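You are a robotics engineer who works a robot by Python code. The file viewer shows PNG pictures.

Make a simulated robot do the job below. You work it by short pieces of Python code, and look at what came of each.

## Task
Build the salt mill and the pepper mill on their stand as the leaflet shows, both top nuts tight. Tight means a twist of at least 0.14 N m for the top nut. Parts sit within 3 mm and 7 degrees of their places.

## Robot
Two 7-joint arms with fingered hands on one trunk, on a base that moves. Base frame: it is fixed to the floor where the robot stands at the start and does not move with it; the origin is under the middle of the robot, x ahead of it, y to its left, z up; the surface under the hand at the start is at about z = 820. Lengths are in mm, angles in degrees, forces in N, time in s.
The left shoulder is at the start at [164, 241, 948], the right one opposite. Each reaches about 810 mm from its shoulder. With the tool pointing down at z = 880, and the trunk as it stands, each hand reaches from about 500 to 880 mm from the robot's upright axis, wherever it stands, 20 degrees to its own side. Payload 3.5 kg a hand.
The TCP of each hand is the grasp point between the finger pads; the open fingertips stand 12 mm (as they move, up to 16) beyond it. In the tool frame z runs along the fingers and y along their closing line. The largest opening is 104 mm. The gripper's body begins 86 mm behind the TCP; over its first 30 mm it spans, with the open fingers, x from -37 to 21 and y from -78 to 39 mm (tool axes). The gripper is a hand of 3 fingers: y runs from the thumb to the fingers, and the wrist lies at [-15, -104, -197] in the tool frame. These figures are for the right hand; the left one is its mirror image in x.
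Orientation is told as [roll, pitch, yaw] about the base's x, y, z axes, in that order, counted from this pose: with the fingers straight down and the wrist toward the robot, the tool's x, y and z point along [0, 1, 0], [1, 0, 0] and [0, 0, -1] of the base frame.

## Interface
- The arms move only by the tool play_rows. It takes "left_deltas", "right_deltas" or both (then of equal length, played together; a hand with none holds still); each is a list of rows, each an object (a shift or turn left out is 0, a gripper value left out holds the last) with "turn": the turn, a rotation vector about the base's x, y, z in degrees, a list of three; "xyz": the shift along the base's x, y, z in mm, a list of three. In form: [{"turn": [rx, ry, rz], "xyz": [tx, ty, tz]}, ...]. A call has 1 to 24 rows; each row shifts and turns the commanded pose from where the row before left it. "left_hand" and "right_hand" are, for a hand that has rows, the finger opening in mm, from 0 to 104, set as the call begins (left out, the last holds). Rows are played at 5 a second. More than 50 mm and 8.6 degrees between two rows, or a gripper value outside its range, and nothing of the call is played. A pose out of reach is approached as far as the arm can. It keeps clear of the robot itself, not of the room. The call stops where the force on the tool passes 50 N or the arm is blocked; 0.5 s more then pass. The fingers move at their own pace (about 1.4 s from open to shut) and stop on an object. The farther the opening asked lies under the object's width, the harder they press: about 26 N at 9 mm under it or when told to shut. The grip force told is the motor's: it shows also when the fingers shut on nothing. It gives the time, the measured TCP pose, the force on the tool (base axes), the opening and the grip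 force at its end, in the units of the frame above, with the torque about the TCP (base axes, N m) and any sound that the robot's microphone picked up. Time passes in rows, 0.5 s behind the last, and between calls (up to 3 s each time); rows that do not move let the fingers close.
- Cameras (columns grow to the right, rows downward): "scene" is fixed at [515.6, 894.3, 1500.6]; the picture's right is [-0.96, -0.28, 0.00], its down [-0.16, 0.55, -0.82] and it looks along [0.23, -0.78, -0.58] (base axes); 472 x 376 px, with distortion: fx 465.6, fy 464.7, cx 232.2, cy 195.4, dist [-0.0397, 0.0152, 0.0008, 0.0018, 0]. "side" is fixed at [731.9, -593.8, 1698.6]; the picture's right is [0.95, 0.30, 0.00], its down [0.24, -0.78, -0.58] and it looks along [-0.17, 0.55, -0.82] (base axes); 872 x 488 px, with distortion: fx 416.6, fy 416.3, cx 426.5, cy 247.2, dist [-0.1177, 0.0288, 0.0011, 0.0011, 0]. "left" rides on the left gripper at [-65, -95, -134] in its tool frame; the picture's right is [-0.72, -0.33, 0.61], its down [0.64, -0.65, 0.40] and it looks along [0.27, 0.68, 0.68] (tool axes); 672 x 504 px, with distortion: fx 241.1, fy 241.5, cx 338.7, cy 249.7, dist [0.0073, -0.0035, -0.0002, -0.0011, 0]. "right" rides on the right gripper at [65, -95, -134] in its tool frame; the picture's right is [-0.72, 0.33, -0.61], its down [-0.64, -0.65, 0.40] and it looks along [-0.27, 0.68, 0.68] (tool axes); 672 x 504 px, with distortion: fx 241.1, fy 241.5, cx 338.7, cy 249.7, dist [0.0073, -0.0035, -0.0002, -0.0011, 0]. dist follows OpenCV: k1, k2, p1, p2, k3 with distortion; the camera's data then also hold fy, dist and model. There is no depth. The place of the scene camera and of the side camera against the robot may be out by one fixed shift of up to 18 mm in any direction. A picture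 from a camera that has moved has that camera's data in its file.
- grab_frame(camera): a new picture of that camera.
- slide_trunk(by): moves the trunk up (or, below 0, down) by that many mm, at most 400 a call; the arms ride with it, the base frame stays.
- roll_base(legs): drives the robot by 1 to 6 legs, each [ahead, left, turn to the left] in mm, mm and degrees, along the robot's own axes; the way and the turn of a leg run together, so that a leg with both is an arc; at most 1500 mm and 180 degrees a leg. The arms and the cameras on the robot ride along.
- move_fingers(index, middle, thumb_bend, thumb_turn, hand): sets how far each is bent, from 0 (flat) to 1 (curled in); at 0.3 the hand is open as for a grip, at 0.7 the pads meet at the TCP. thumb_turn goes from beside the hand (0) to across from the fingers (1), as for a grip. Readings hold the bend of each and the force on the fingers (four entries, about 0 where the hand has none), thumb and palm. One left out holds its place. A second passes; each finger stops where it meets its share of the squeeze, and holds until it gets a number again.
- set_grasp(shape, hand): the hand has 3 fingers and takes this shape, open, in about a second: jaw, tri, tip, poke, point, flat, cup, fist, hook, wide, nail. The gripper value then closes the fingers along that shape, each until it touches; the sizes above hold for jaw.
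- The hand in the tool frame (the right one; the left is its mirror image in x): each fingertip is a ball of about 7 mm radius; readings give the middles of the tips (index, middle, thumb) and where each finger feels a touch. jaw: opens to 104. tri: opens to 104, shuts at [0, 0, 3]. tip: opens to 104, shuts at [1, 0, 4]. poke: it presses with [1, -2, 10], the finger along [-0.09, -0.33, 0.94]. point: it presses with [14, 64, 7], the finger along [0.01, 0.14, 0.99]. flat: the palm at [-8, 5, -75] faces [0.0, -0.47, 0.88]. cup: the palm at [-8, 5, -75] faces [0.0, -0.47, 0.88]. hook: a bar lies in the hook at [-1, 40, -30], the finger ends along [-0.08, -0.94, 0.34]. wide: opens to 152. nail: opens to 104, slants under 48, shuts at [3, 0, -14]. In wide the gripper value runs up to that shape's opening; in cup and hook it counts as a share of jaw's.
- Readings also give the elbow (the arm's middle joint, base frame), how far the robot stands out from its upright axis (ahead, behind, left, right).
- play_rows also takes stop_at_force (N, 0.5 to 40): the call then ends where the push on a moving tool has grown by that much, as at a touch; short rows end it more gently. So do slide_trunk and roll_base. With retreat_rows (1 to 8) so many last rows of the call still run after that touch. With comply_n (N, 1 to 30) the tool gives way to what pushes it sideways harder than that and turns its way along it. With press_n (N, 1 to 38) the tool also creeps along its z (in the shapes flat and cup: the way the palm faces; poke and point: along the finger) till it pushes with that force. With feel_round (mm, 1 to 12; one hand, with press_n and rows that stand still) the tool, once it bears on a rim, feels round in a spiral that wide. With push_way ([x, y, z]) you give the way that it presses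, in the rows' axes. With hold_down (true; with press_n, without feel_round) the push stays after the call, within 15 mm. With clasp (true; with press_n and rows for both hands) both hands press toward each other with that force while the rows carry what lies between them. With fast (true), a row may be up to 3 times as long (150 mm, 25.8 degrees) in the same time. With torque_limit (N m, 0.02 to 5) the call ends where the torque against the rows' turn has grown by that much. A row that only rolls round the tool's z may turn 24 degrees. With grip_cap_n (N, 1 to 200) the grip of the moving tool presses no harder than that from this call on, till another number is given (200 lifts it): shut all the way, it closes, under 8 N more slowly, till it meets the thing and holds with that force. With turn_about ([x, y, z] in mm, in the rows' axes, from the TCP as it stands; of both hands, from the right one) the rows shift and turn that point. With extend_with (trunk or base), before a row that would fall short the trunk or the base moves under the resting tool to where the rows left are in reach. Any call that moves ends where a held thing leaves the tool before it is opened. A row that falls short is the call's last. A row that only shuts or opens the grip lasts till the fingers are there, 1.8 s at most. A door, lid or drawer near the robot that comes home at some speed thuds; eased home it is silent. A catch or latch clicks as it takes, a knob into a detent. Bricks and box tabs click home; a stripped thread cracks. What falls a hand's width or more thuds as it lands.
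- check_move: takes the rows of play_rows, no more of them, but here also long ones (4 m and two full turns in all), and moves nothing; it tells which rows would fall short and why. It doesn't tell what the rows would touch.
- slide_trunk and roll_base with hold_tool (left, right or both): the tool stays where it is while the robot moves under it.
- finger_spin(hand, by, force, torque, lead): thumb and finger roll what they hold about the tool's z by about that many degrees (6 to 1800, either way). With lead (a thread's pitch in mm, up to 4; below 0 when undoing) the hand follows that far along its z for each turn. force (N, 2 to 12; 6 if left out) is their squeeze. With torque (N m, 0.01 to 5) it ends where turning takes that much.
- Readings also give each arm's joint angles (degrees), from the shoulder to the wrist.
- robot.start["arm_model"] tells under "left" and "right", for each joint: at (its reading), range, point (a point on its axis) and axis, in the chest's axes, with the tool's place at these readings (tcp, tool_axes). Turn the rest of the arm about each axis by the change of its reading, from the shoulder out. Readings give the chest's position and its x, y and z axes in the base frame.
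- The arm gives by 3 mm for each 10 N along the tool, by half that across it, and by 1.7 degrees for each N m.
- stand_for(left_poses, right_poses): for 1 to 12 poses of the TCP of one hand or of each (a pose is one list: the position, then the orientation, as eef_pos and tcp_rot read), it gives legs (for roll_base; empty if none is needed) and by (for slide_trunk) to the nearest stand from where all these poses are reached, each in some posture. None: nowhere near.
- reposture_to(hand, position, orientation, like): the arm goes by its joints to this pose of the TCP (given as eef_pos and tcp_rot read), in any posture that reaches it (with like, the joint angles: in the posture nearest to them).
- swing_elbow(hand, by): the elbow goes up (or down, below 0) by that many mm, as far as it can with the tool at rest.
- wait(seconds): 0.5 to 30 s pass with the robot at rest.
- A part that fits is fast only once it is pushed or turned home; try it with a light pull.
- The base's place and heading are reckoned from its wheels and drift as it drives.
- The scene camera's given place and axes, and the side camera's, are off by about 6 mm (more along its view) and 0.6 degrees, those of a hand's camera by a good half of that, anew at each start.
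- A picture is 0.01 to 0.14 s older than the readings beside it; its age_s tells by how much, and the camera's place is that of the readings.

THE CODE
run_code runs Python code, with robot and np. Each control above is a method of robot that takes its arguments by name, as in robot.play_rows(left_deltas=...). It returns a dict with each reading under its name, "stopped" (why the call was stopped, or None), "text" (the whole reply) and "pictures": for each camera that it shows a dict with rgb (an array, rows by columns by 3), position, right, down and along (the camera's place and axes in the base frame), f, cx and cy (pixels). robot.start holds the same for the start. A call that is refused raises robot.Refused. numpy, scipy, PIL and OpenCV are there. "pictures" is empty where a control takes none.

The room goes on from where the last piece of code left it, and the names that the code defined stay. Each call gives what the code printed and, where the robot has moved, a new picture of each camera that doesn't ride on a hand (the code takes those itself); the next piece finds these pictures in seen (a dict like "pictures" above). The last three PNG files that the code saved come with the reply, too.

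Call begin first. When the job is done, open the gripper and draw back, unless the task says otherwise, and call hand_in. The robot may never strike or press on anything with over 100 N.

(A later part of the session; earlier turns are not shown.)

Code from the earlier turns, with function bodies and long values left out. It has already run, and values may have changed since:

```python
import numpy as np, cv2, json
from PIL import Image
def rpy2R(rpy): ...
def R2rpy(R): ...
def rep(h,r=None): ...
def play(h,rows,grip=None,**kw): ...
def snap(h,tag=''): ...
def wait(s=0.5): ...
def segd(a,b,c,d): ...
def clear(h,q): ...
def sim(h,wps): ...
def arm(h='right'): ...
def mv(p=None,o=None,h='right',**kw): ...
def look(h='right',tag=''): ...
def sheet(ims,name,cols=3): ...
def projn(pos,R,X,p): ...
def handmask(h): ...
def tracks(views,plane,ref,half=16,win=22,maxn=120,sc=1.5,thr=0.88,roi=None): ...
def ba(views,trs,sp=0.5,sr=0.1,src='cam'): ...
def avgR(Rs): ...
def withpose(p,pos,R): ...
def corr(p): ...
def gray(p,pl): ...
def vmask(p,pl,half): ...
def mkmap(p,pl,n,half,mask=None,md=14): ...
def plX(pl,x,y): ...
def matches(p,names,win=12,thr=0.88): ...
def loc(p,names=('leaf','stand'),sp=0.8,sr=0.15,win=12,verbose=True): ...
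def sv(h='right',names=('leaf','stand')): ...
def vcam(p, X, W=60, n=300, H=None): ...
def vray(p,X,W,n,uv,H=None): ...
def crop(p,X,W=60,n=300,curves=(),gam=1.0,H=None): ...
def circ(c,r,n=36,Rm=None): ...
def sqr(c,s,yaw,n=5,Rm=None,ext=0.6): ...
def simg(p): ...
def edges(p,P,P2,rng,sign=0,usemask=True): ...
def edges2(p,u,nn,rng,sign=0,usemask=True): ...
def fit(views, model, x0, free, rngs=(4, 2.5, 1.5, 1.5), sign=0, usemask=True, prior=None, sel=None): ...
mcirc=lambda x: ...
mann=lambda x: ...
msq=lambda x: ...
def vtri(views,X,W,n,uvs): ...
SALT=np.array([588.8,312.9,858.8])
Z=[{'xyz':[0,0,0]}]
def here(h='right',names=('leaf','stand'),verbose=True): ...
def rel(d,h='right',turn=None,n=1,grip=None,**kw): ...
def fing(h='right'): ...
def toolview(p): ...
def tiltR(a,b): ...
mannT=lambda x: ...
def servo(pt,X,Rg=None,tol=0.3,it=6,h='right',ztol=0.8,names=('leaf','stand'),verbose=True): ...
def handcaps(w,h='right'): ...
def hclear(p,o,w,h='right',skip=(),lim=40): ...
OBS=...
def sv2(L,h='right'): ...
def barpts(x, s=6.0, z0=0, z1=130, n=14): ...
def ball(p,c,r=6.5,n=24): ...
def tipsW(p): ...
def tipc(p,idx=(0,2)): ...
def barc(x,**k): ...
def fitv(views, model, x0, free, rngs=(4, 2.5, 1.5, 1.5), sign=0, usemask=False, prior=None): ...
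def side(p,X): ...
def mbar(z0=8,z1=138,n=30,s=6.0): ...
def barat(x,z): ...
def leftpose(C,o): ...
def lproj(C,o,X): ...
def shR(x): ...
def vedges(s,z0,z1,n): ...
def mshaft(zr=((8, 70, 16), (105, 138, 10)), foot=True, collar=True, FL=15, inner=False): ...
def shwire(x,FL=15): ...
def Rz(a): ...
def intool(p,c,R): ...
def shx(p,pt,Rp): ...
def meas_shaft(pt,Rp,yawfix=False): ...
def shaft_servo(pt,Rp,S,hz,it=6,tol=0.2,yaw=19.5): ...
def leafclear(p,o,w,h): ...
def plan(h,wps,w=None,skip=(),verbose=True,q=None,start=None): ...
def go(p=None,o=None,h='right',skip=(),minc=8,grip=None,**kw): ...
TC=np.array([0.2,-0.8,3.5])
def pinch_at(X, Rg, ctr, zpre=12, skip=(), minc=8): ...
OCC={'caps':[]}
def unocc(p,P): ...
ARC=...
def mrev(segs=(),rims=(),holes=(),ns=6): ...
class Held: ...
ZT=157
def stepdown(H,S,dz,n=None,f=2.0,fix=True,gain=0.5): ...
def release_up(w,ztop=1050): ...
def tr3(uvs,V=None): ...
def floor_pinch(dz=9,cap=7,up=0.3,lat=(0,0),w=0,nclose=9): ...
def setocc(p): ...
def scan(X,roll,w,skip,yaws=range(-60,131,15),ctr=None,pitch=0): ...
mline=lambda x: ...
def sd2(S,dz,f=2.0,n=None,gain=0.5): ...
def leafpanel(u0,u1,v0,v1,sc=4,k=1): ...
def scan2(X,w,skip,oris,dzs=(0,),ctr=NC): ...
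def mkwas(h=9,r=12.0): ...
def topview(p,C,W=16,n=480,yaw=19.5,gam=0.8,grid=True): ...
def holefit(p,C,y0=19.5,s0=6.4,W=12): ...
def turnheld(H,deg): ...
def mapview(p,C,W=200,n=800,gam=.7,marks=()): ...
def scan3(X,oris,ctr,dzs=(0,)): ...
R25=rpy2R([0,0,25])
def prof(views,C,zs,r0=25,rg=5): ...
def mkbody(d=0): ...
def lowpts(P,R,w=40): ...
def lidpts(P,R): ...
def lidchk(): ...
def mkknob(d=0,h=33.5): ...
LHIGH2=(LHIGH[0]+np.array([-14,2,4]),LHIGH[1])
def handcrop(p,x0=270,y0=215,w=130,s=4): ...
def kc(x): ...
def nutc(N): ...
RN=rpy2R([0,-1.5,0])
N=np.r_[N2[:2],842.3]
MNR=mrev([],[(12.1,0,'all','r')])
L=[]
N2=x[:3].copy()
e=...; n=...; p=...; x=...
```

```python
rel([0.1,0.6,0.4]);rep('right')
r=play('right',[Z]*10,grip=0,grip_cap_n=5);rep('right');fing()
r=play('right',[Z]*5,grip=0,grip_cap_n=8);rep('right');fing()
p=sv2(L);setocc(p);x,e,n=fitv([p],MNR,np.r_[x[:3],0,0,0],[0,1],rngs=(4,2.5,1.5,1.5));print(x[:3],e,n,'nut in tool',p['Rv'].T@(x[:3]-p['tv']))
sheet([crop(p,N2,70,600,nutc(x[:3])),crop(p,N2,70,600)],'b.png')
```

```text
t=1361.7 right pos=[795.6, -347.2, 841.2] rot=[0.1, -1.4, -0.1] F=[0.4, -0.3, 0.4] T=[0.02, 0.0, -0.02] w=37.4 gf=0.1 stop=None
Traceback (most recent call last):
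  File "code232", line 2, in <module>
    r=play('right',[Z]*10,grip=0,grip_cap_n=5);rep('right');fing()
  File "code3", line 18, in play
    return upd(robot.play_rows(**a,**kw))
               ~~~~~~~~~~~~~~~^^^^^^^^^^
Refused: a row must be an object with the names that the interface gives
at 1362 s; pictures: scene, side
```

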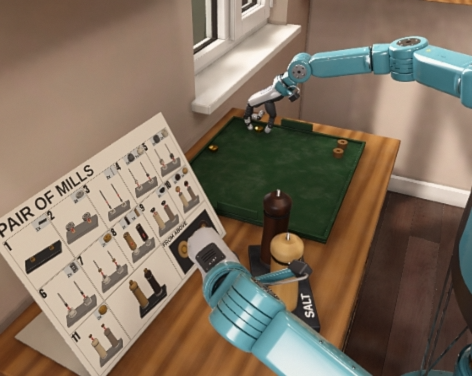

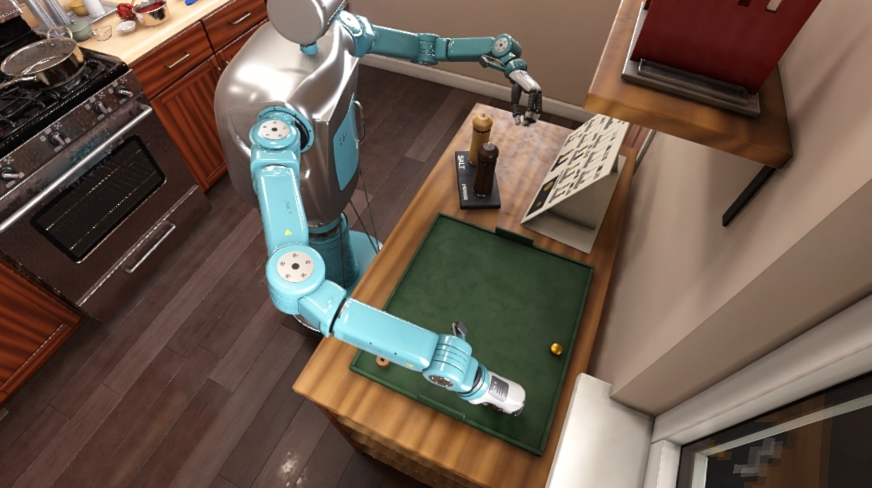

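```python
print(Z)
Z0={'xyz':[0,0,0]}
rel([0.0,0.5,0.3]);rep('right')
r=play('right',[Z0]*10,grip=0,grip_cap_n=5);rep('right');fing()
r=play('right',[Z0]*5,grip=0,grip_cap_n=8);rep('right');fing()
p=sv2(L);setocc(p);x,e,n=fitv([p],MNR,np.r_[x[:3],0,0,0],[0,1],rngs=(4,2.5,1.5,1.5));print(x[:3],e,n,'nut in tool',p['Rv'].T@(x[:3]-p['tv']))
sheet([crop(p,N2,70,600,nutc(x[:3])),crop(p,N2,70,600)],'b.png')
```

```text
[{'xyz': [0, 0, 0]}]
t=1362.4 right pos=[796.3, -346.7, 840.7] rot=[0.1, -1.4, -0.1] F=[0.1, -0.2, -0.1] T=[0.01, 0.02, -0.02] w=37.4 gf=0.1 stop=None
t=1365.3 right pos=[796.5, -346.6, 840.8] rot=[0.1, -1.4, -0.1] F=[-0.1, 0.1, -0.2] T=[0.01, 0.03, -0.01] w=21.4 gf=5.2 stop=None
w 21.4 gf 5.2 ff [4.3, 0.0, 0.1, 0.0, 4.2, 0.0] tips [[0.1, 18.4, 3.7], [-9.9, -2.9, -57.3], [-0.2, -16.3, 2.1]] ['right_touch: [[-0.3, 14.3, 3.8], -, [-0.4, -11.2, 3.3]]']
t=1366.4 right pos=[796.5, -346.7, 840.8] rot=[0.1, -1.4, -0.1] F=[-0.5, -0.7, -0.2] T=[-0.02, 0.01, 0.01] w=20.0 gf=8.0 stop=None
w 20.0 gf 8.0 ff [7.0, 0.0, 0.1, 0.0, 7.1, 0.0] tips [[0.5, 17.5, 4.3], [-9.2, -3.3, -59.1], [-0.2, -16.3, 2.1]] ['right_touch: [[0.1, 13.2, 3.5], -, [-0.1, -10.0, 3.5]]']
[ 798.25 -346.91  842.3 ] 0.19 15 nut in tool [-0.61  1.62 -0.67]
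at 1367 s; pictures: scene, side, b.png
```

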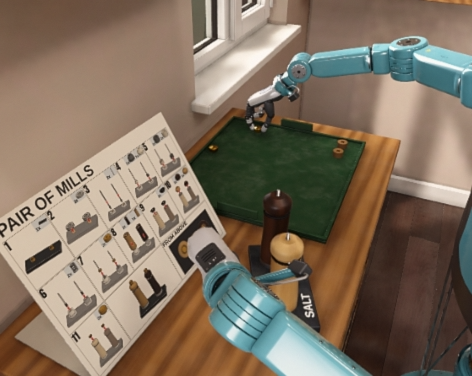

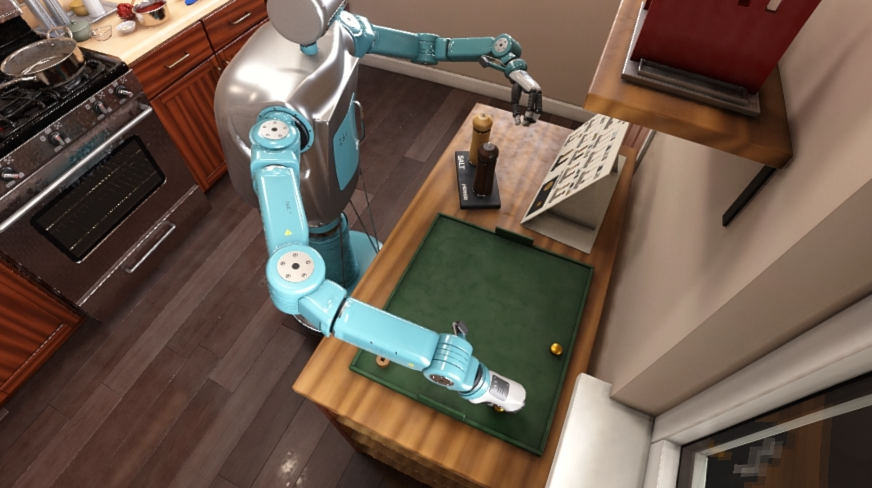

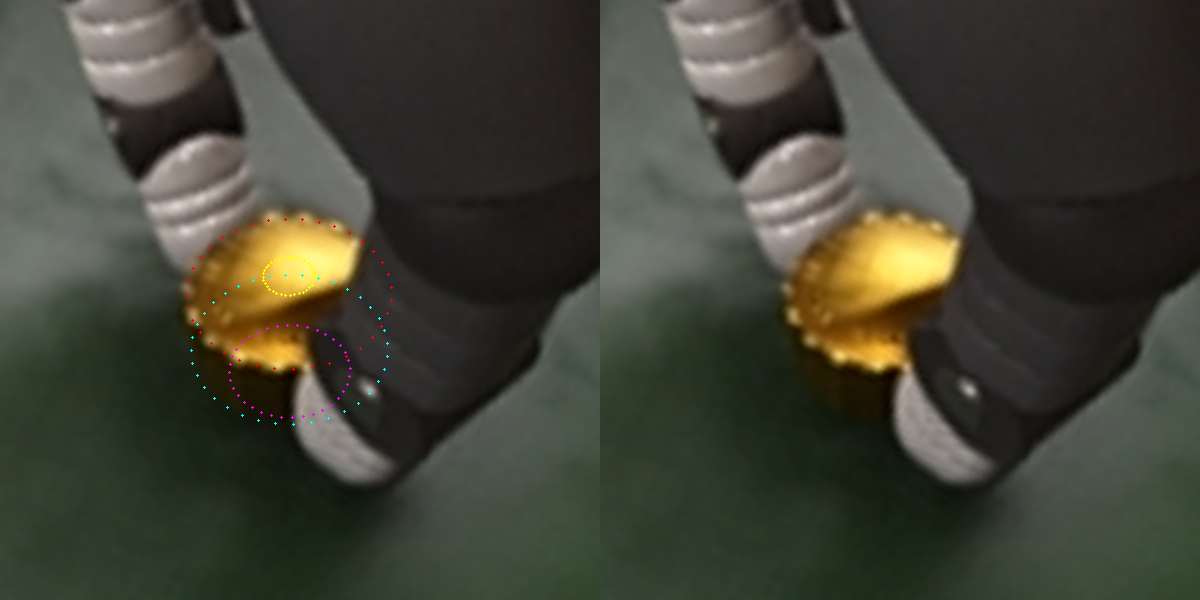

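```python
nt0=p['Rv'].T@(x[:3]-p['tv'])
rel([0,0,12],n=4);rep('right');fing()
wait(1.5);fing()
p=sv2(L);setocc(p);X=p['tv']+p['Rv']@nt0
x,e,n=fitv([p],MNR,np.r_[X,0,0,0],[0,1],rngs=(4,2.5,1.5,1.5));print(x[:3],e,n,'nut in tool',p['Rv'].T@(x[:3]-p['tv']))
sheet([crop(p,X,70,600,nutc(X)),crop(p,X,70,600)],'b.png')
print(R2rpy(R25),LHIGH2,OBS.keys())
```

```text
t=1368.1 right pos=[797.1, -347.4, 853.9] rot=[0.1, -1.4, -0.1] F=[0.0, -0.2, -0.8] T=[0.0, 0.02, -0.01] w=20.0 gf=8.1 stop=None
w 20.0 gf 8.1 ff [7.0, 0.0, 0.0, 0.0, 7.0, 0.0] tips [[0.5, 17.5, 4.3], [-9.2, -3.3, -59.1], [-0.2, -16.3, 2.1]] ['right_touch: [[0.3, 12.5, 3.1], -, [-0.1, -9.9, 3.0]]']
w 20.0 gf 8.1 ff [7.0, 0.0, 0.0, 0.0, 7.0, 0.1] tips [[0.5, 17.5, 4.3], [-9.2, -3.3, -59.1], [-0.2, -16.3, 2.1]] ['right_touch: [[-0.1, 12.7, 2.8], -, [0.4, -10.0, 2.8]]']
[ 798.93 -347.3   854.62] 0.32 15 nut in tool [-0.83  1.39 -0.67]
[ 0.  0. 25.] (array([687.42, 362.65, 974.52]), array([[ 0.59,  0.8 ,  0.09],
       [ 0.67, -0.43, -0.61],
       [-0.45,  0.42, -0.78]])) dict_keys(['salt', 'pep', 'nut1', 'nut2', 'sill0', 'sill1', 'sill2', 'sill3', 'sill4', 'sill5', 'sill6', 'sill7', 'sill8', 'sill9', 'sill10', 'sill11', 'sill12', 'sill13', 'sill14', 'sill15', 'sill16', 'sill17', 'sill18', 'hold1', 'hold2', 'saltb', 'pepb', 'saltk', 'pepk'])
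at 1370 s; pictures: scene, side, b.png
```

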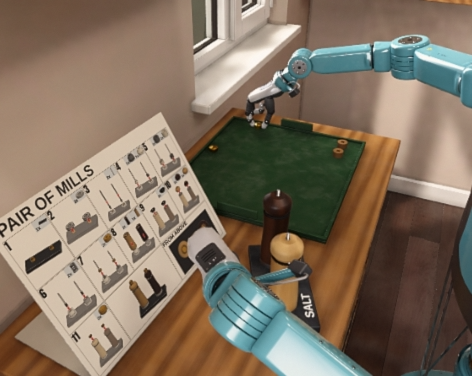

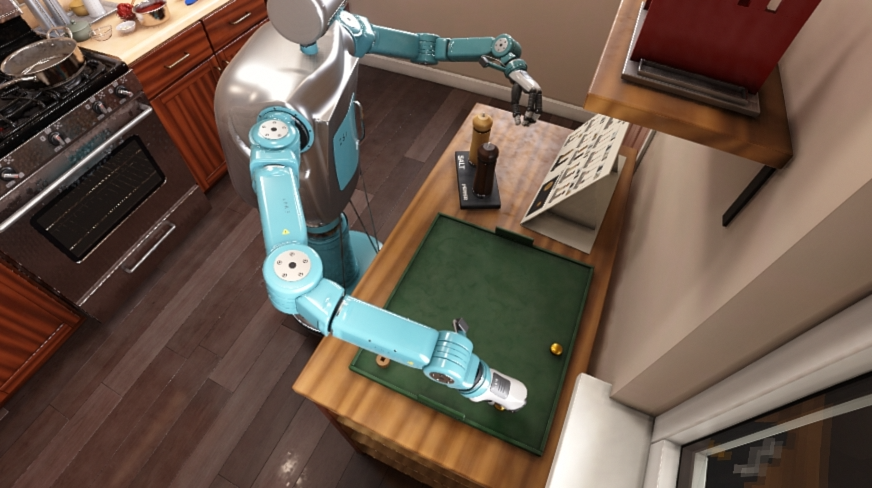

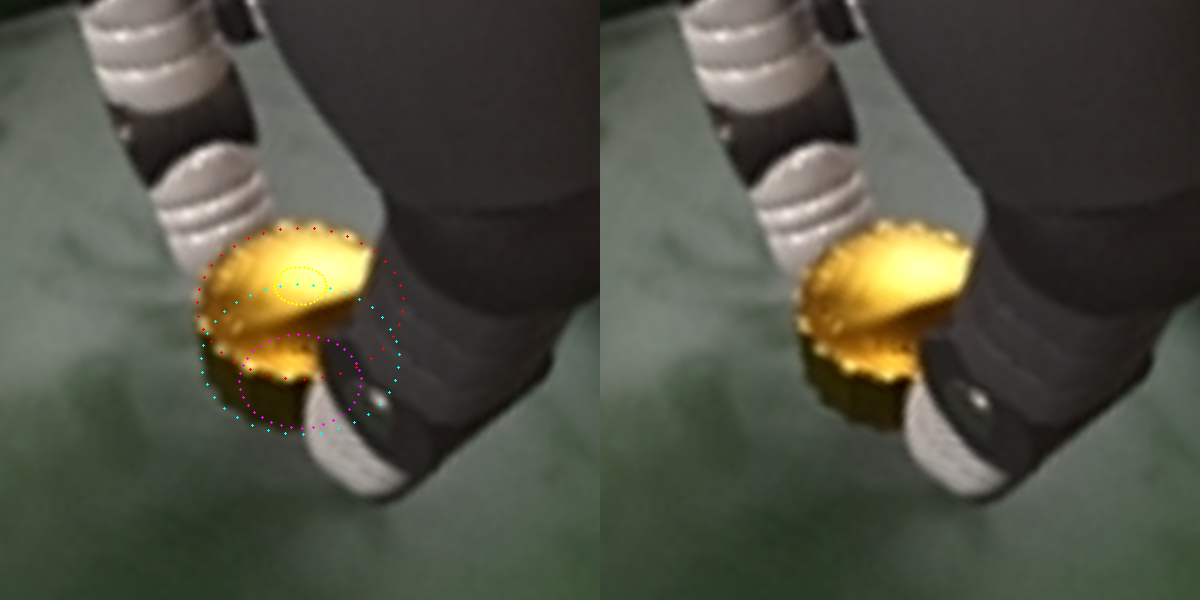

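```python
OBS.pop('nut2',None)
c=plan('right',[([797,-347,890],RN),([660,-100,930],rpy2R([0,0,15])),([620,20,1070],R25),([589,313,1070],R25),([589,313,1040],R25)],20,())
print(c)
```

```text
 plan [ 797 -347  890] err 0 q [ 93.  72. -88.  63.  90. -45.   1.] {}
 plan [ 660 -100  930] err 0 q [ 99.  78. -88. 124.  63. -62.  47.] {}
 plan [ 620   20 1070] err 0 q [115.  58. -78. 124.  81. -83.  52.] {}
 plan [ 589  313 1070] err 0 q [118.   3. -84.  91.  72. -86.  74.] {}
 plan [ 589  313 1040] err 0 q [116.   3. -86.  93.  69. -85.  77.] {'salt': (12, 4), 'saltk': (22, 0)}
(12, 0)
at 1370 s; pictures: none, as the robot has not moved
```

```python
go([797,-347,885],RN,step=10);fing()
go([660,-100,915],rpy2R([0,0,15]),step=22);fing()
go([620,20,1070],R25,step=22);fing()
go([589,313,1062],R25,step=22);fing()
p=here();q=loc(snap('left'))
X=p['tv']+p['Rv']@nt0
sheet([crop(p,X-[0,0,20],100,600,nutc(X)),crop(q,X-[0,0,20],100,600,nutc(X))],'b.png')
Image.fromarray(q['rgb']).save('a.png')
```

```text
go right [797.4, -346.1, 886.0] [-0.3, -1.6, -0.2] F=[-0.8, -0.9, -0.8] clr=70 elbow=[410.1, -335.0, 1115.1] w=18.7
w 18.7 gf 8.2 ff [7.1, 0.0, 0.1, 0.0, 7.0, 0.0] tips [[1.0, 18.3, 3.6], [-9.2, -3.3, -59.1], [-1.0, -16.8, 3.0]] ['right_touch: [[-0.3, 13.6, 3.4], -, [-0.3, -10.3, 3.6]]']
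go right [656.8, -101.3, 913.6] [0.0, 0.1, 15.2] F=[0.3, -0.1, -0.1] clr=80 elbow=[379.4, -355.0, 1125.1] w=20.1
w 20.1 gf 8.1 ff [7.4, 0.0, 0.1, 0.1, 7.4, 0.0] tips [[0.7, 18.9, 3.1], [-9.2, -3.3, -59.1], [0.3, -16.2, 3.0]] ['right_touch: [[0.0, 13.6, 4.6], -, [0.2, -10.5, 2.8]]']
go right [621.0, 19.9, 1070.4] [0.1, 0.0, 25.2] F=[0.7, -1.3, -1.3] clr=201 elbow=[457.6, -293.3, 1183.1] w=20.1
w 20.1 gf 7.9 ff [7.5, 0.0, 0.0, 0.0, 7.5, 0.0] tips [[0.7, 18.9, 3.1], [-9.2, -3.3, -59.1], [0.3, -16.2, 3.0]] ['right_touch: [[-0.9, 13.1, 4.5], -, [-0.1, -10.7, 3.1]]']
go right [589.5, 315.3, 1060.8] [0.1, 0.1, 25.2] F=[0.7, 0.7, -1.3] clr=32 elbow=[527.0, -21.9, 1219.2] w=19.1
w 19.1 gf 7.7 ff [6.7, 0.0, 0.0, 0.0, 6.4, 0.0] tips [[0.1, 16.4, 4.4], [-9.2, -3.3, -59.1], [0.3, -16.2, 3.0]] ['right_touch: [[-0.4, 13.4, 3.6], -, [0.0, -11.4, 3.4]]']
loc {'leaf': (5, 0.16), 'stand': (20, 0.06)} tcp [ 590.51  312.38 1061.23] rpy [-0.03  0.01 25.09] d [ 0.79 -2.03 -0.03]
loc {'leaf': (44, 0.11), 'stand': (5, 0.12)} tcp [688.57 360.14 974.43] rpy [-30.16 -25.07 -28.14] d [ 0.41 -2.11 -0.13]
at 1381 s; pictures: scene, side, b.png, a.png
```

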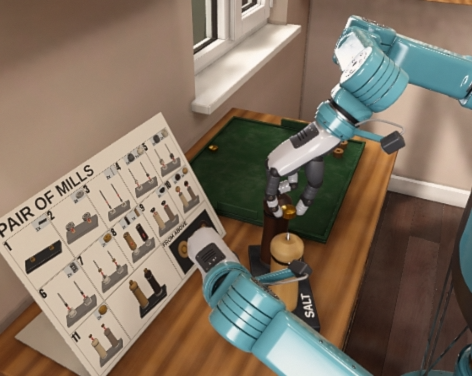

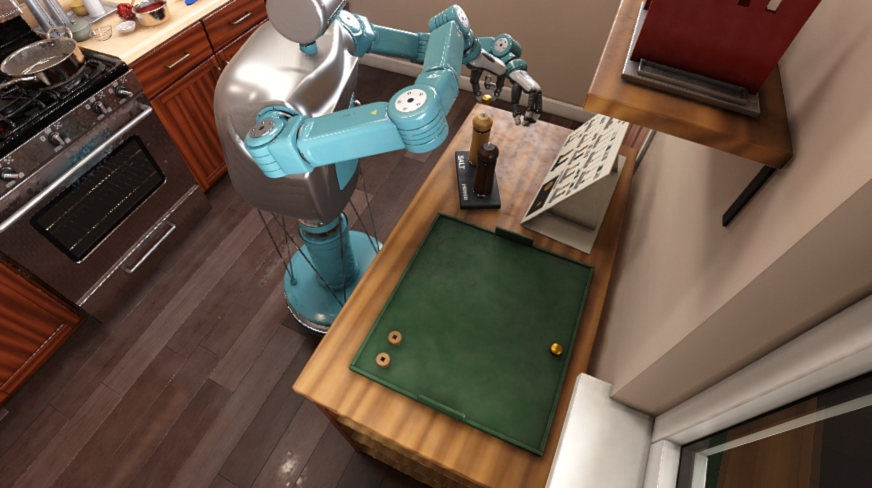

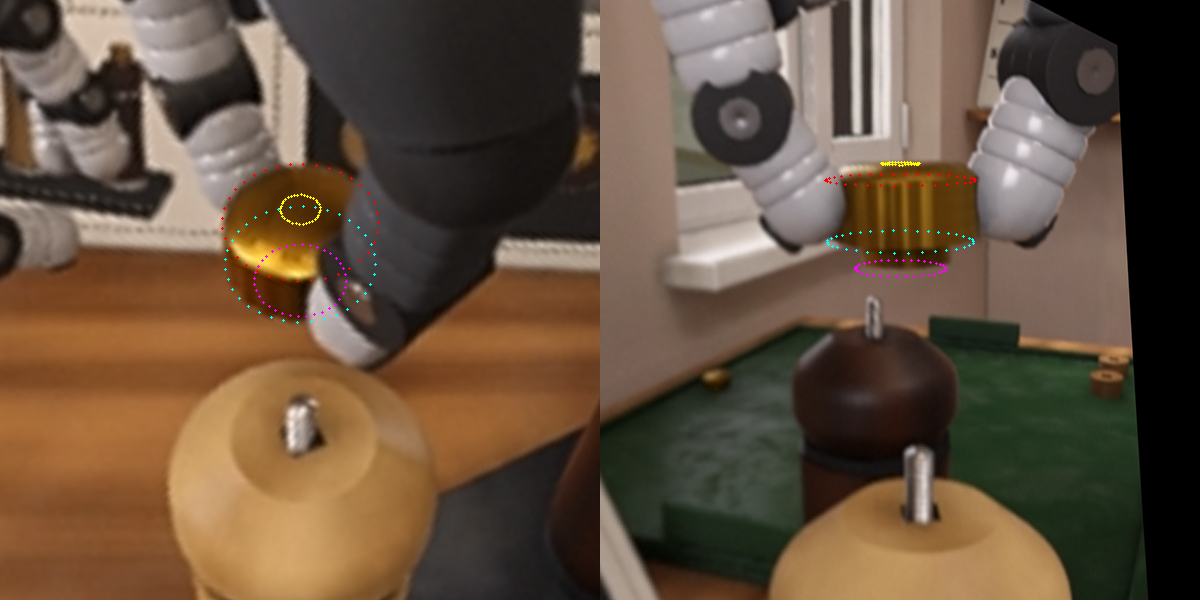

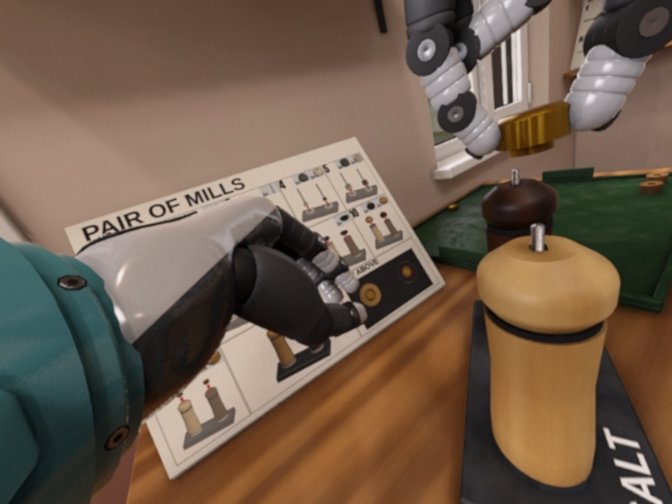

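```python
print(ARC.keys(),{k:np.round(np.degrees(v)) for k,v in ARC.items()})
rel([-1.8,0.0,-25],n=5);fing()
p=here();q=loc(snap('left'))
X=p['tv']+p['Rv']@nt0;T=SALT+[0,0,ZT];print(X,T)
tc=lambda T:[circ(T,2.4),circ(T-[0,0,12],2.4)]
sheet([crop(p,X-[0,0,12],50,640,nutc(X)+tc(T)),crop(q,X-[0,0,12],50,640,nutc(X)+tc(T)),crop(p,X-[0,0,12],50,640,gam=.7),crop(q,X-[0,0,12],50,640,gam=.7)],'b.png',2)
```

```text
dict_keys(['all', 'in', 'front', 'back', 'sides', 'fsides']) {'all': array([  0.,  11.,  22.,  34.,  45.,  56.,  68.,  79.,  90., 101., 112.,
       124., 135., 146., 158., 169., 180., 191., 202., 214., 225., 236.,
       247., 259., 270., 281., 292., 304., 315., 326., 338., 349.]), 'in': array([  0.,  18.,  36.,  54.,  72.,  90., 108., 126., 144., 162., 180.,
       198., 216., 234., 252., 270., 288., 306., 324., 342.]), 'front': array([-69., -58., -48., -37., -26., -16.,  -5.,   5.,  16.,  26.,  37.,
        48.,  58.,  69.]), 'back': array([111., 122., 132., 143., 154., 164., 175., 185., 196., 206., 217.,
       228., 238., 249.]), 'sides': array([  69.,   78.,   87.,   96.,  105.,  115.,  -69.,  -78.,  -87.,
        -96., -105., -115.]), 'fsides': array([ 29.,  37.,  46.,  54.,  63.,  72.,  80., -29., -37., -46., -54.,
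       -63., -72., -80.])}
w 19.8 gf 7.9 ff [7.2, 0.0, 0.0, 0.0, 7.1, 0.0] tips [[0.1, 16.4, 4.4], [-9.2, -3.3, -59.1], [0.3, -16.2, 3.0]] ['right_touch: [[0.4, 12.8, 3.8], -, [-0.2, -10.4, 3.1]]']
loc {'leaf': (3, 0.29), 'stand': (20, 0.06)} tcp [ 588.01  311.73 1036.47] rpy [-0.04 -0.04 25.07] d [ 0.23 -1.93 -0.26]
loc {'leaf': (42, 0.08), 'stand': (5, 0.13)} tcp [688.55 360.18 974.37] rpy [-30.17 -25.08 -28.13] d [ 0.39 -2.18 -0.19]
[ 589.74  311.86 1037.14] [ 588.8  312.9 1015.8]
at 1382 s; pictures: scene, side, b.png
```

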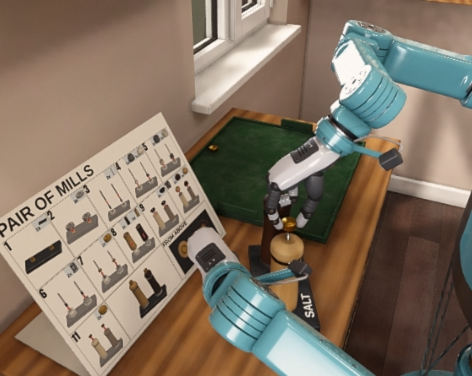

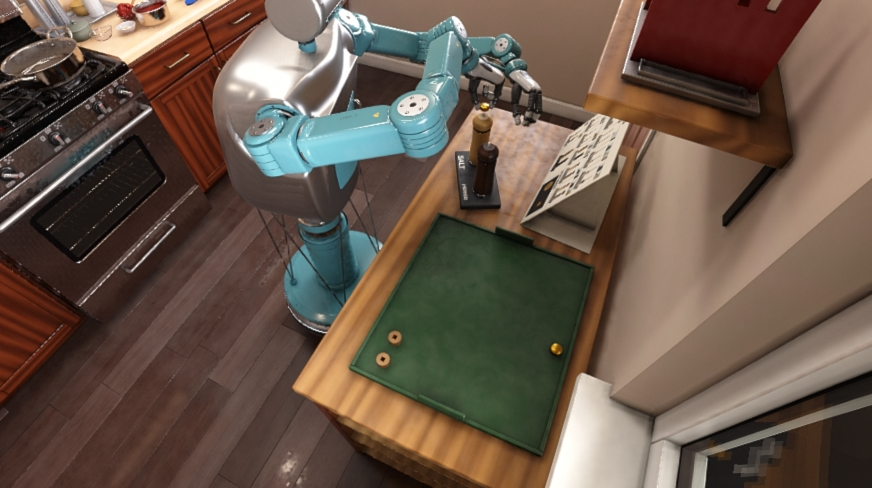

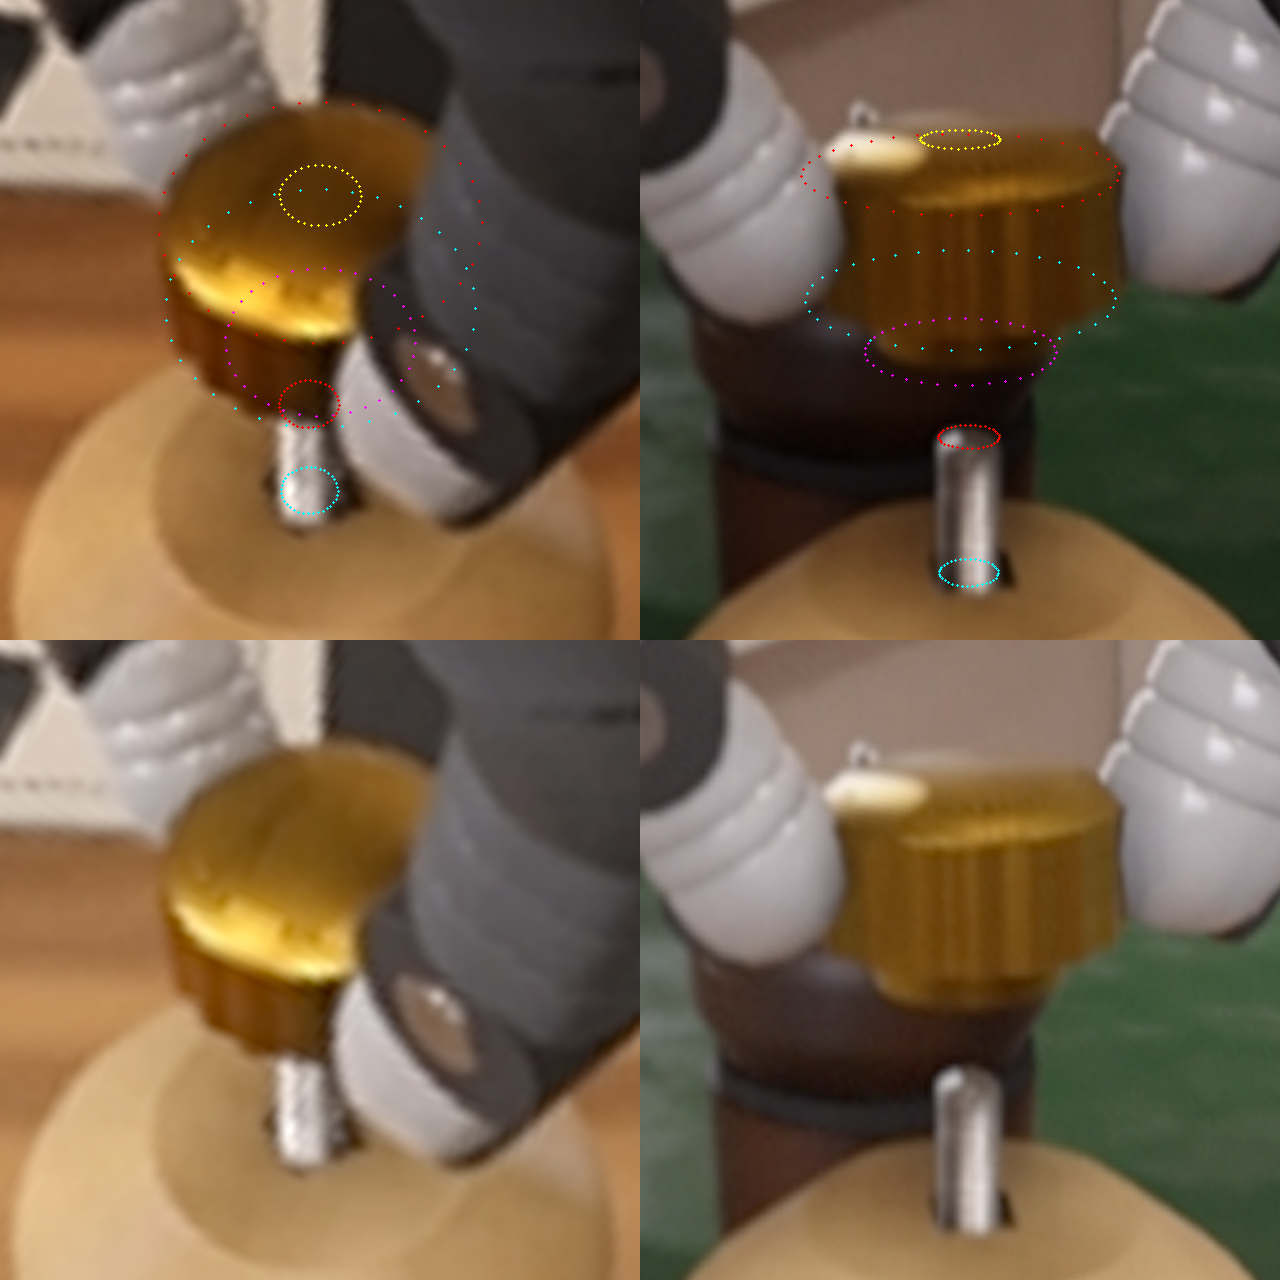

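```python
MN=mrev(segs=[(12.1,-10,12.1,0,'r'),(7.3,-13.5,7.3,-10,'l')],rims=[(12.1,0,'back','r'),(12.1,-10,'front','r'),(11.8,0,'front','rl'),(12.1,-10,'fsides','l'),(7.3,-13.5,'front','l')])
setocc(p)
for fr in ([0,1,2],[0,1,2,3,4]):
    xn,e,n=fitv([p,q],MN,np.r_[X,0,0,0],fr,rngs=(3,2,1.5,1.5));print(xn,e,n,p['Rv'].T@(xn[:3]-p['tv']))
MT=mrev(segs=[(2.45,-11,2.45,-6,'r'),(2.45,-10,2.45,-1,'l')])
OCC['caps']=[]
xt,e,n=fitv([p,q],MT,np.r_[T,0,0,0],[0,1],rngs=(2,1.5,1.5));print(xt,e,n)
setocc(p)
sheet([crop(v,X-[0,0,12],50,640,[MN(xn,v,xn)[0],MT(xt,v,xt)[0]],gam=.7) for v in (p,q)],'b.png',2)
print(p['position'],q['position'])
```

```text
[ 590.04  311.75 1037.51    0.      0.      0.  ] 0.47 59 [-0.84  1.85 -1.03]
[ 589.9   311.64 1037.36    3.71   -0.11    0.  ] 0.32 57 [-0.88  1.67 -0.89]
[ 589.    313.08 1015.8     0.      0.      0.  ] 0.13 22
[ 469.03  328.31 1173.54] [ 559.68  441.55 1072.25]
at 1382 s; pictures: b.png
```

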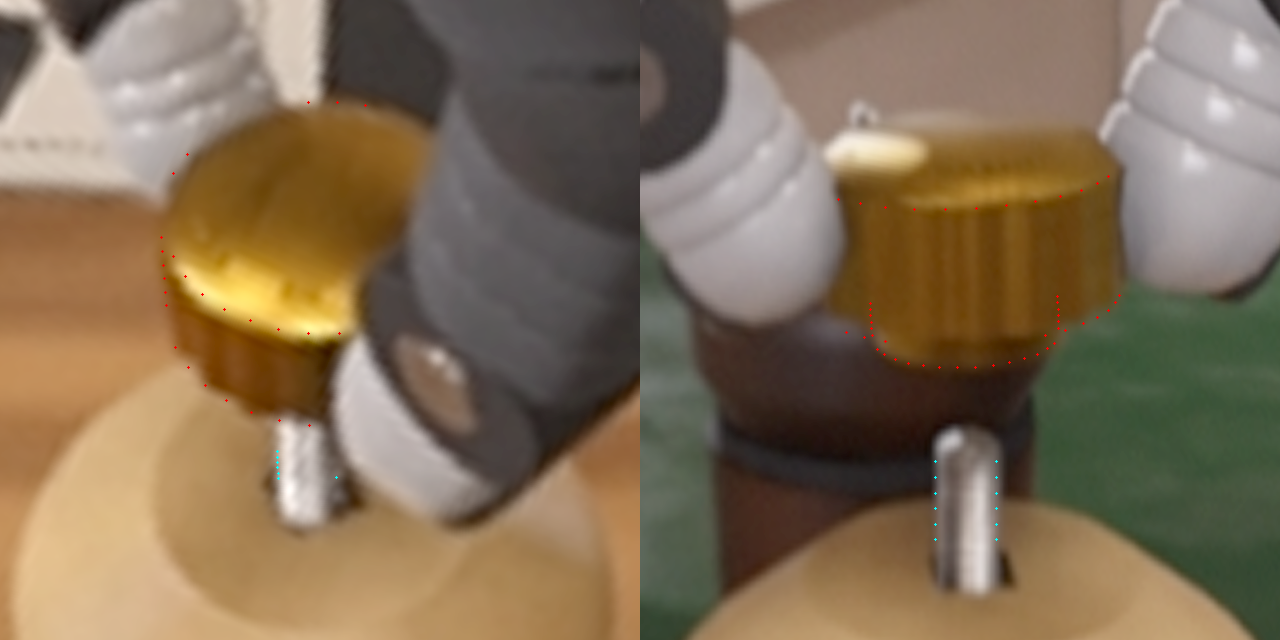

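```python
VN=[(p,q)]
ntl=p['Rv'].T@(xn[:3]-p['tv'])
rel([0,0,45],n=9);fing()
p=here();q=loc(snap('left'));VN.append((p,q))
X=p['tv']+p['Rv']@ntl;print(X)
def nutc2(x):
    R=shR(x);return [x[:3]+circ([0,0,z],r)@R.T for r,z in((12.1,0),(12.1,-10),(7.3,-13.5))]
sheet([crop(q,X-[0,0,6],36,640,gam=.7),crop(q,X-[0,0,6],36,640,nutc2(np.r_[X,0,0,0]),gam=.7),crop(q,X-[0,0,6],36,640,nutc2(np.r_[X,3.7,0,0]),gam=.7),crop(p,X-[0,0,6],36,640,gam=.7),crop(p,X-[0,0,6],36,640,nutc2(np.r_[X,0,0,0]),gam=.7),crop(p,X-[0,0,6],36,640,nutc2(np.r_[X,3.7,0,0]),gam=.7)],'b.png',3)
```

```text
w 20.4 gf 8.5 ff [7.4, 0.0, 0.1, 0.0, 7.3, 0.0] tips [[0.1, 16.4, 4.4], [-9.2, -3.3, -59.1], [1.0, -15.9, 3.6]] ['right_touch: [[-0.6, 12.9, 3.8], -, [1.1, -10.2, 3.4]]']
loc {'leaf': (8, 0.16), 'stand': (20, 0.07)} tcp [ 587.95  312.17 1080.41] rpy [-0.12 -0.01 25.08] d [ 0.83 -1.53  0.1 ]
loc {'leaf': (42, 0.1), 'stand': (5, 0.13)} tcp [688.53 360.14 974.37] rpy [-30.17 -25.08 -28.14] d [ 0.37 -2.11 -0.19]
[ 589.84  312.08 1081.3 ]
at 1385 s; pictures: scene, side, b.png
```

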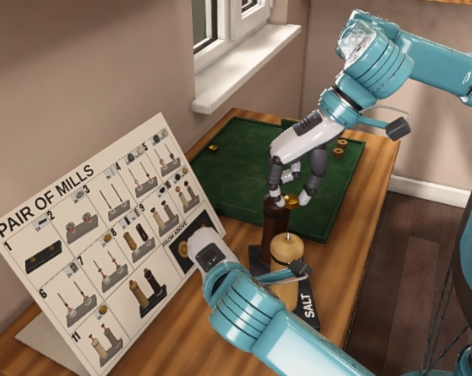

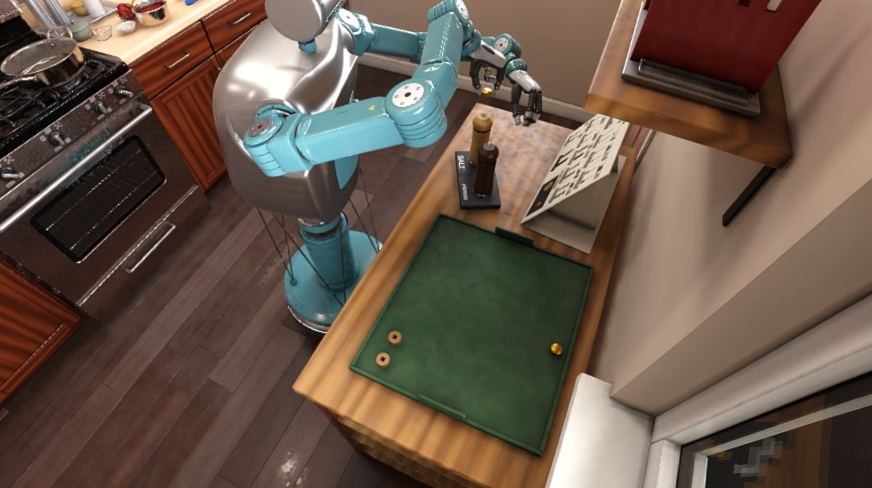

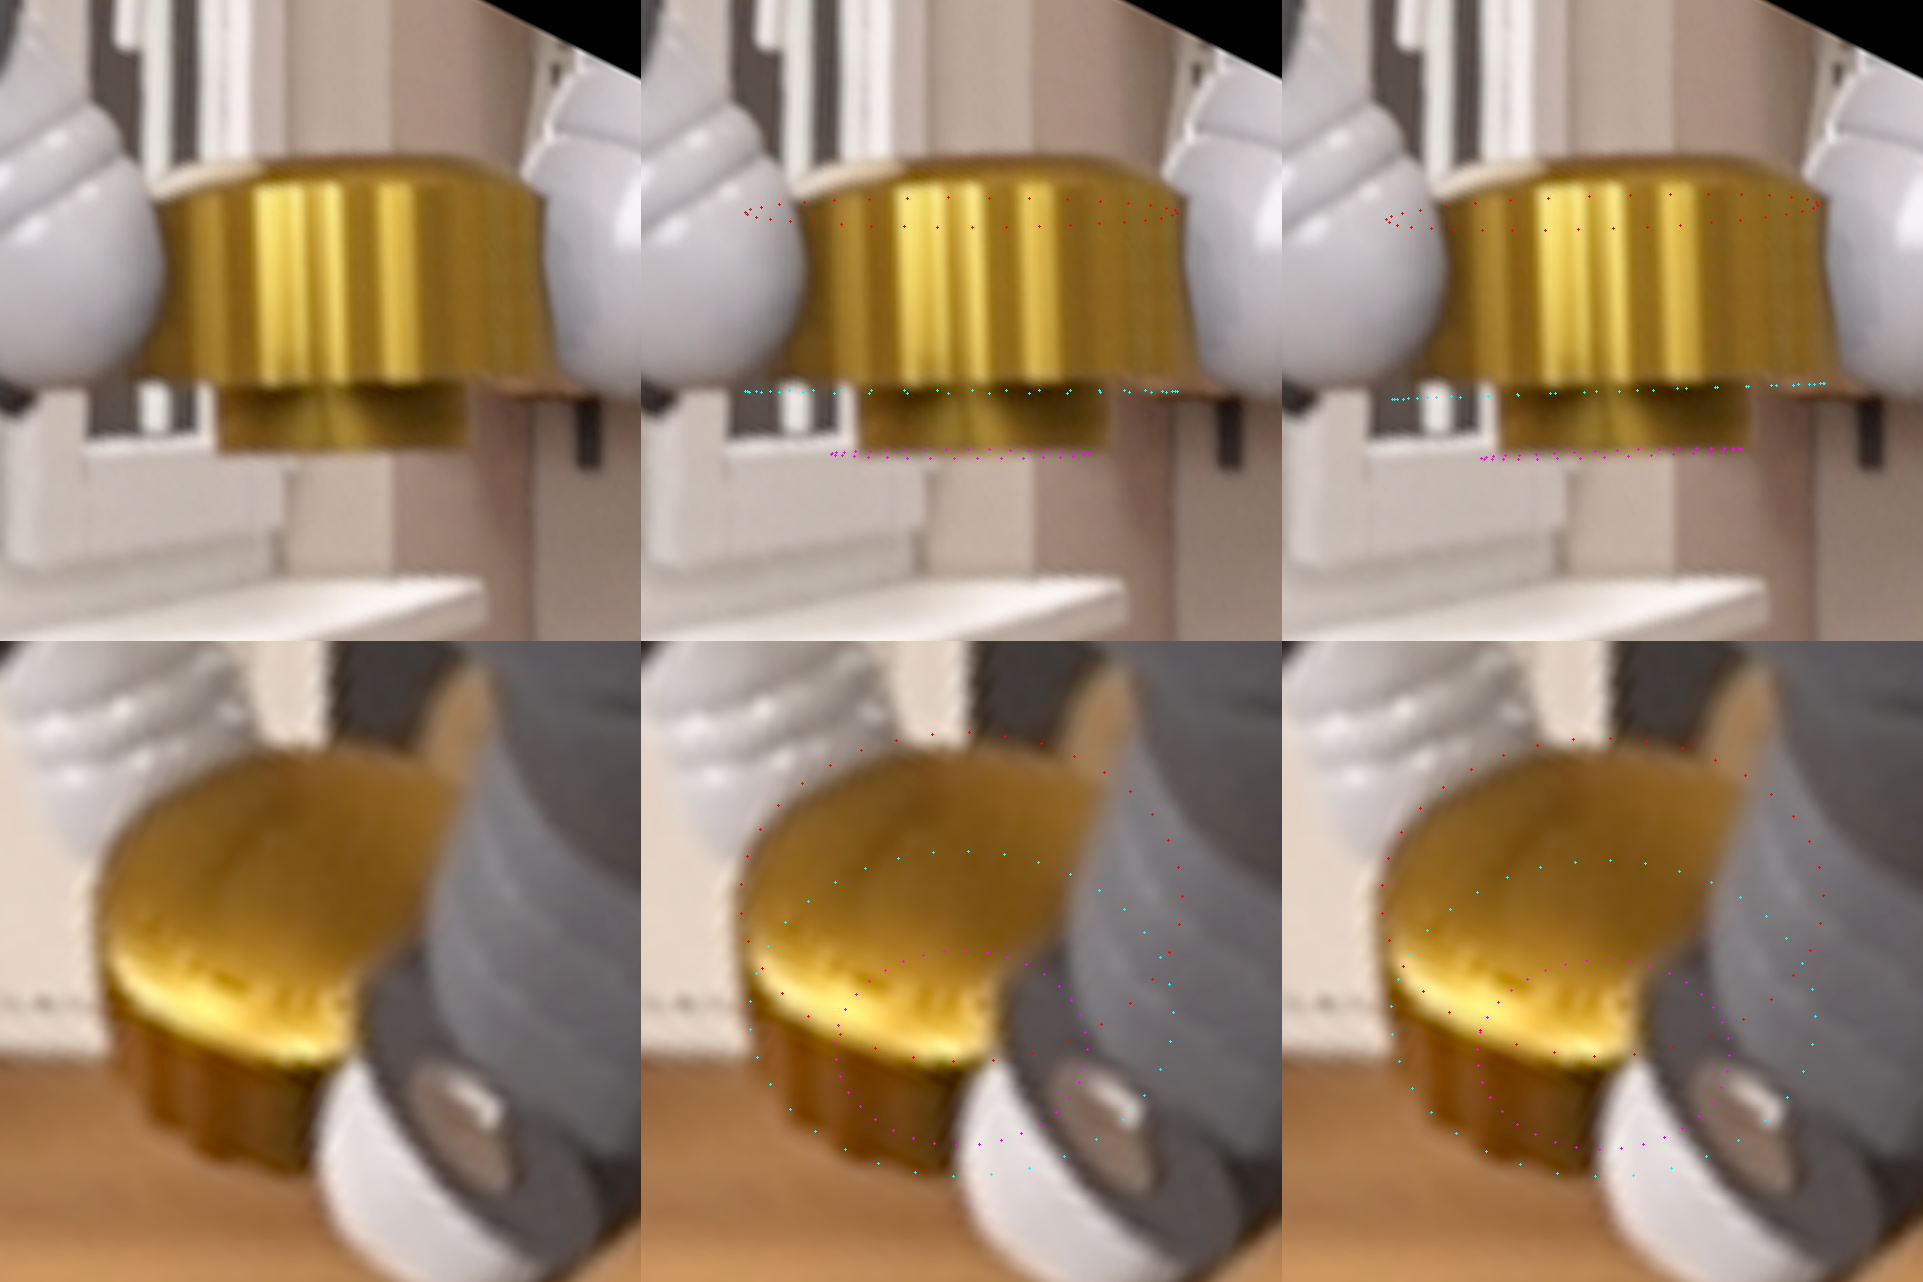

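```python
NT=np.array([0.0,1.35,-1.4])
MNk=mrev(segs=[(7.0,-13.8,7.0,-11.2,'l')],rims=[(7.0,-14,'front','l')])
def hdir(v,X):
    d=X[:2]-v['position'][:2];d/=np.linalg.norm(d);return np.array([d[1],-d[0]])   # picture-right direction
def nutmeas(S,show=True,T0=None,name='b.png'):
    p=here(verbose=False);q=loc(snap('left'),verbose=False);X=p['tv']+p['Rv']@NT;T=S+[0,0,ZT]
    OCC['caps']=[]
    xt,e,n=fitv([p,q],MT,np.r_[T,0,0,0],[0,1],rngs=(2,1.5,1.5))
    xk,e2,n2=fitv([q],MNk,np.r_[X,0,0,0],[0,1,2],rngs=(3,2,1.5,1.5),prior=[.05,.05,.05])
    a=hdir(q,T);b=hdir(p,T)
    err=np.linalg.solve(np.array([a,b]),[a@(xt[:2]-xk[:2]),b@(xt[:2]-X[:2])])
    print('thread',xt[:2],e,'nut(tool)',X,'neck(left)',xk[:3],e2,'err',err,'gap',round(xk[2]-14-T[2],1),'rpy',R2rpy(p['Rv']))
    if show: sheet([crop(p,T+[0,0,6],50,640,[MT(xt,p,xt)[0]]+nutc(X)[:2],gam=.7),crop(q,T+[0,0,6],50,640,[MT(xt,q,xt)[0],MNk(xk,q,xk)[0]],gam=.7)],name,2)
    return p,q,err,xk,xt
rel([0,0.5,-45],n=9);fing()
p,q,err,xk,xt=nutmeas(SALT)
```

```text
w 19.5 gf 8.1 ff [6.7, 0.0, 0.1, 0.0, 6.7, 0.0] tips [[0.0, 17.2, 3.1], [-9.2, -3.3, -59.1], [-0.2, -16.8, 2.8]] ['right_touch: [[0.4, 12.0, 3.2], -, [0.1, -11.2, 3.1]]']
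thread [589.02 313.03] 0.07 nut(tool) [ 589.26  313.64 1037.71] neck(left) [ 588.63  315.45 1038.35] 0.14 err [-0.01 -0.65] gap 8.5 rpy [-0.03 -0.02 25.11]
at 1388 s; pictures: scene, side, b.png
```

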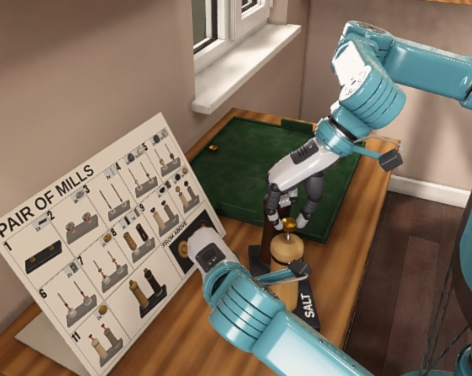

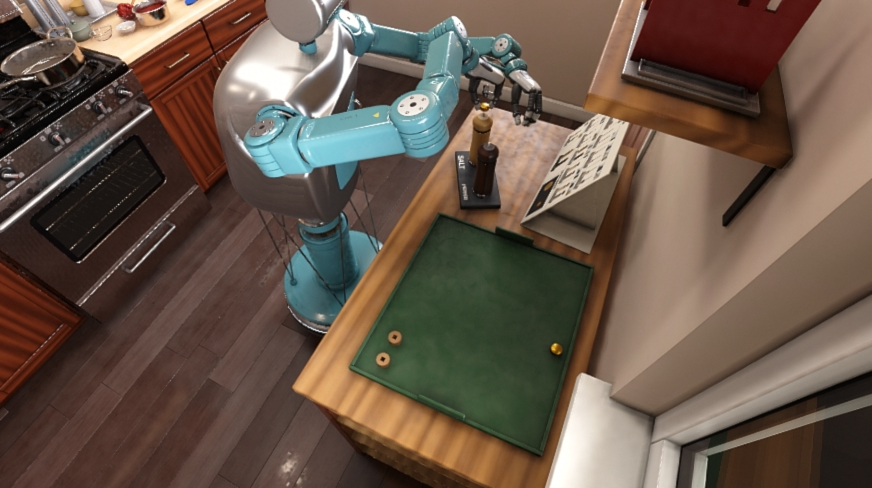

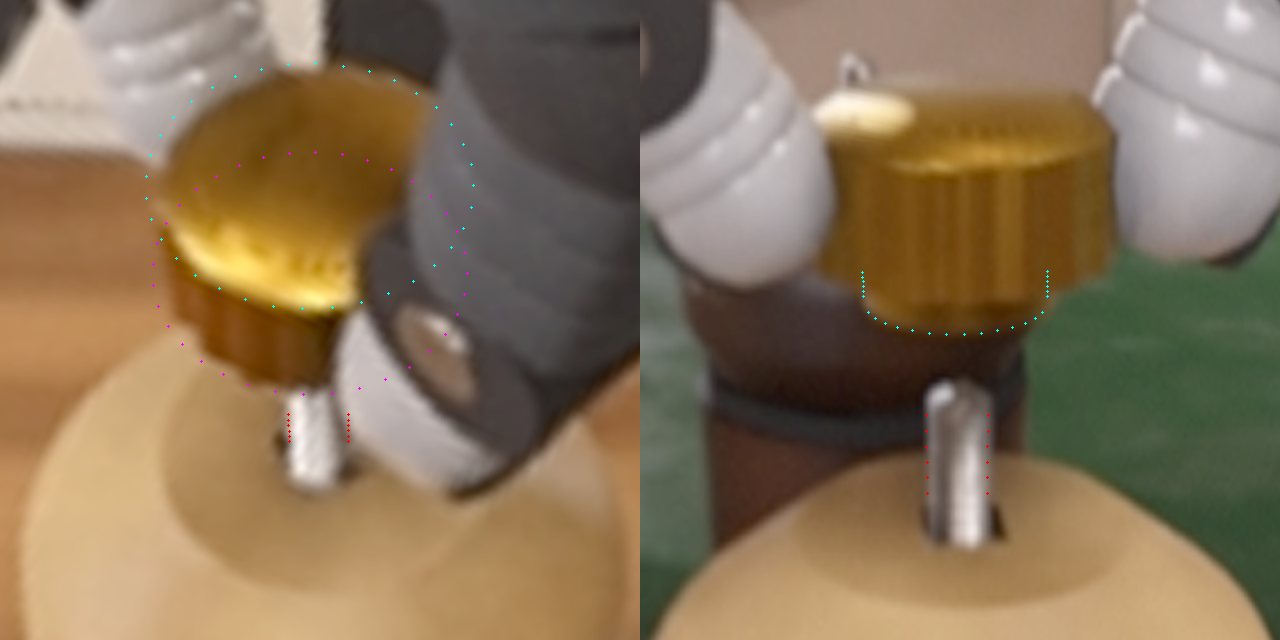

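```python
NT=np.array([-0.35,1.1,-1.8])
rel([0,-0.2,-6],n=3,stop_at_force=2);rep('right')
def leftmeas(S,p=None):
    p=here(verbose=False);q=loc(snap('left'),verbose=False);X=p['tv']+p['Rv']@NT
    OCC['caps']=[]
    xk,e2,n2=fitv([q],MNk,np.r_[X,0,0,0],[0,1,2],rngs=(3,2,1.5,1.5),prior=[.3,.3,.05])
    a=hdir(q,X);b=hdir(p,X);err=np.linalg.solve(np.array([a,b]),[a@(S[:2]-xk[:2]),b@(S[:2]-X[:2])])
    print('nut(tool)',X,'neck(left)',xk[:3],e2,'err',err,'neck bottom above tip',round(xk[2]-14-SALT[2]-ZT,1),'rpy',R2rpy(p['Rv']))
    return p,q,err,xk
TS=xt[:3].copy()
p,q,err,xk=leftmeas(TS)
sheet([crop(p,TS+[0,0,3],50,640,nutc(p['tv']+p['Rv']@NT)[:2]+tc(TS),gam=.7),crop(q,TS+[0,0,3],50,640,[MNk(xk,q,xk)[0]],gam=.7)],'b.png',2)
```

```text
t=1388.7 right pos=[588.5, 314.3, 1030.7] rot=[0.2, 0.0, 25.2] F=[0.5, 0.0, -0.1] T=[-0.03, -0.03, 0.03] w=19.5 gf=8.3 stop=None
nut(tool) [ 589.55  313.3  1032.65] neck(left) [ 592.38  306.07 1029.58] 0.15 err [-1.7  -0.11] neck bottom above tip -0.2 rpy [ 0.02  0.02 25.1 ]
at 1389 s; pictures: scene, side, b.png
```

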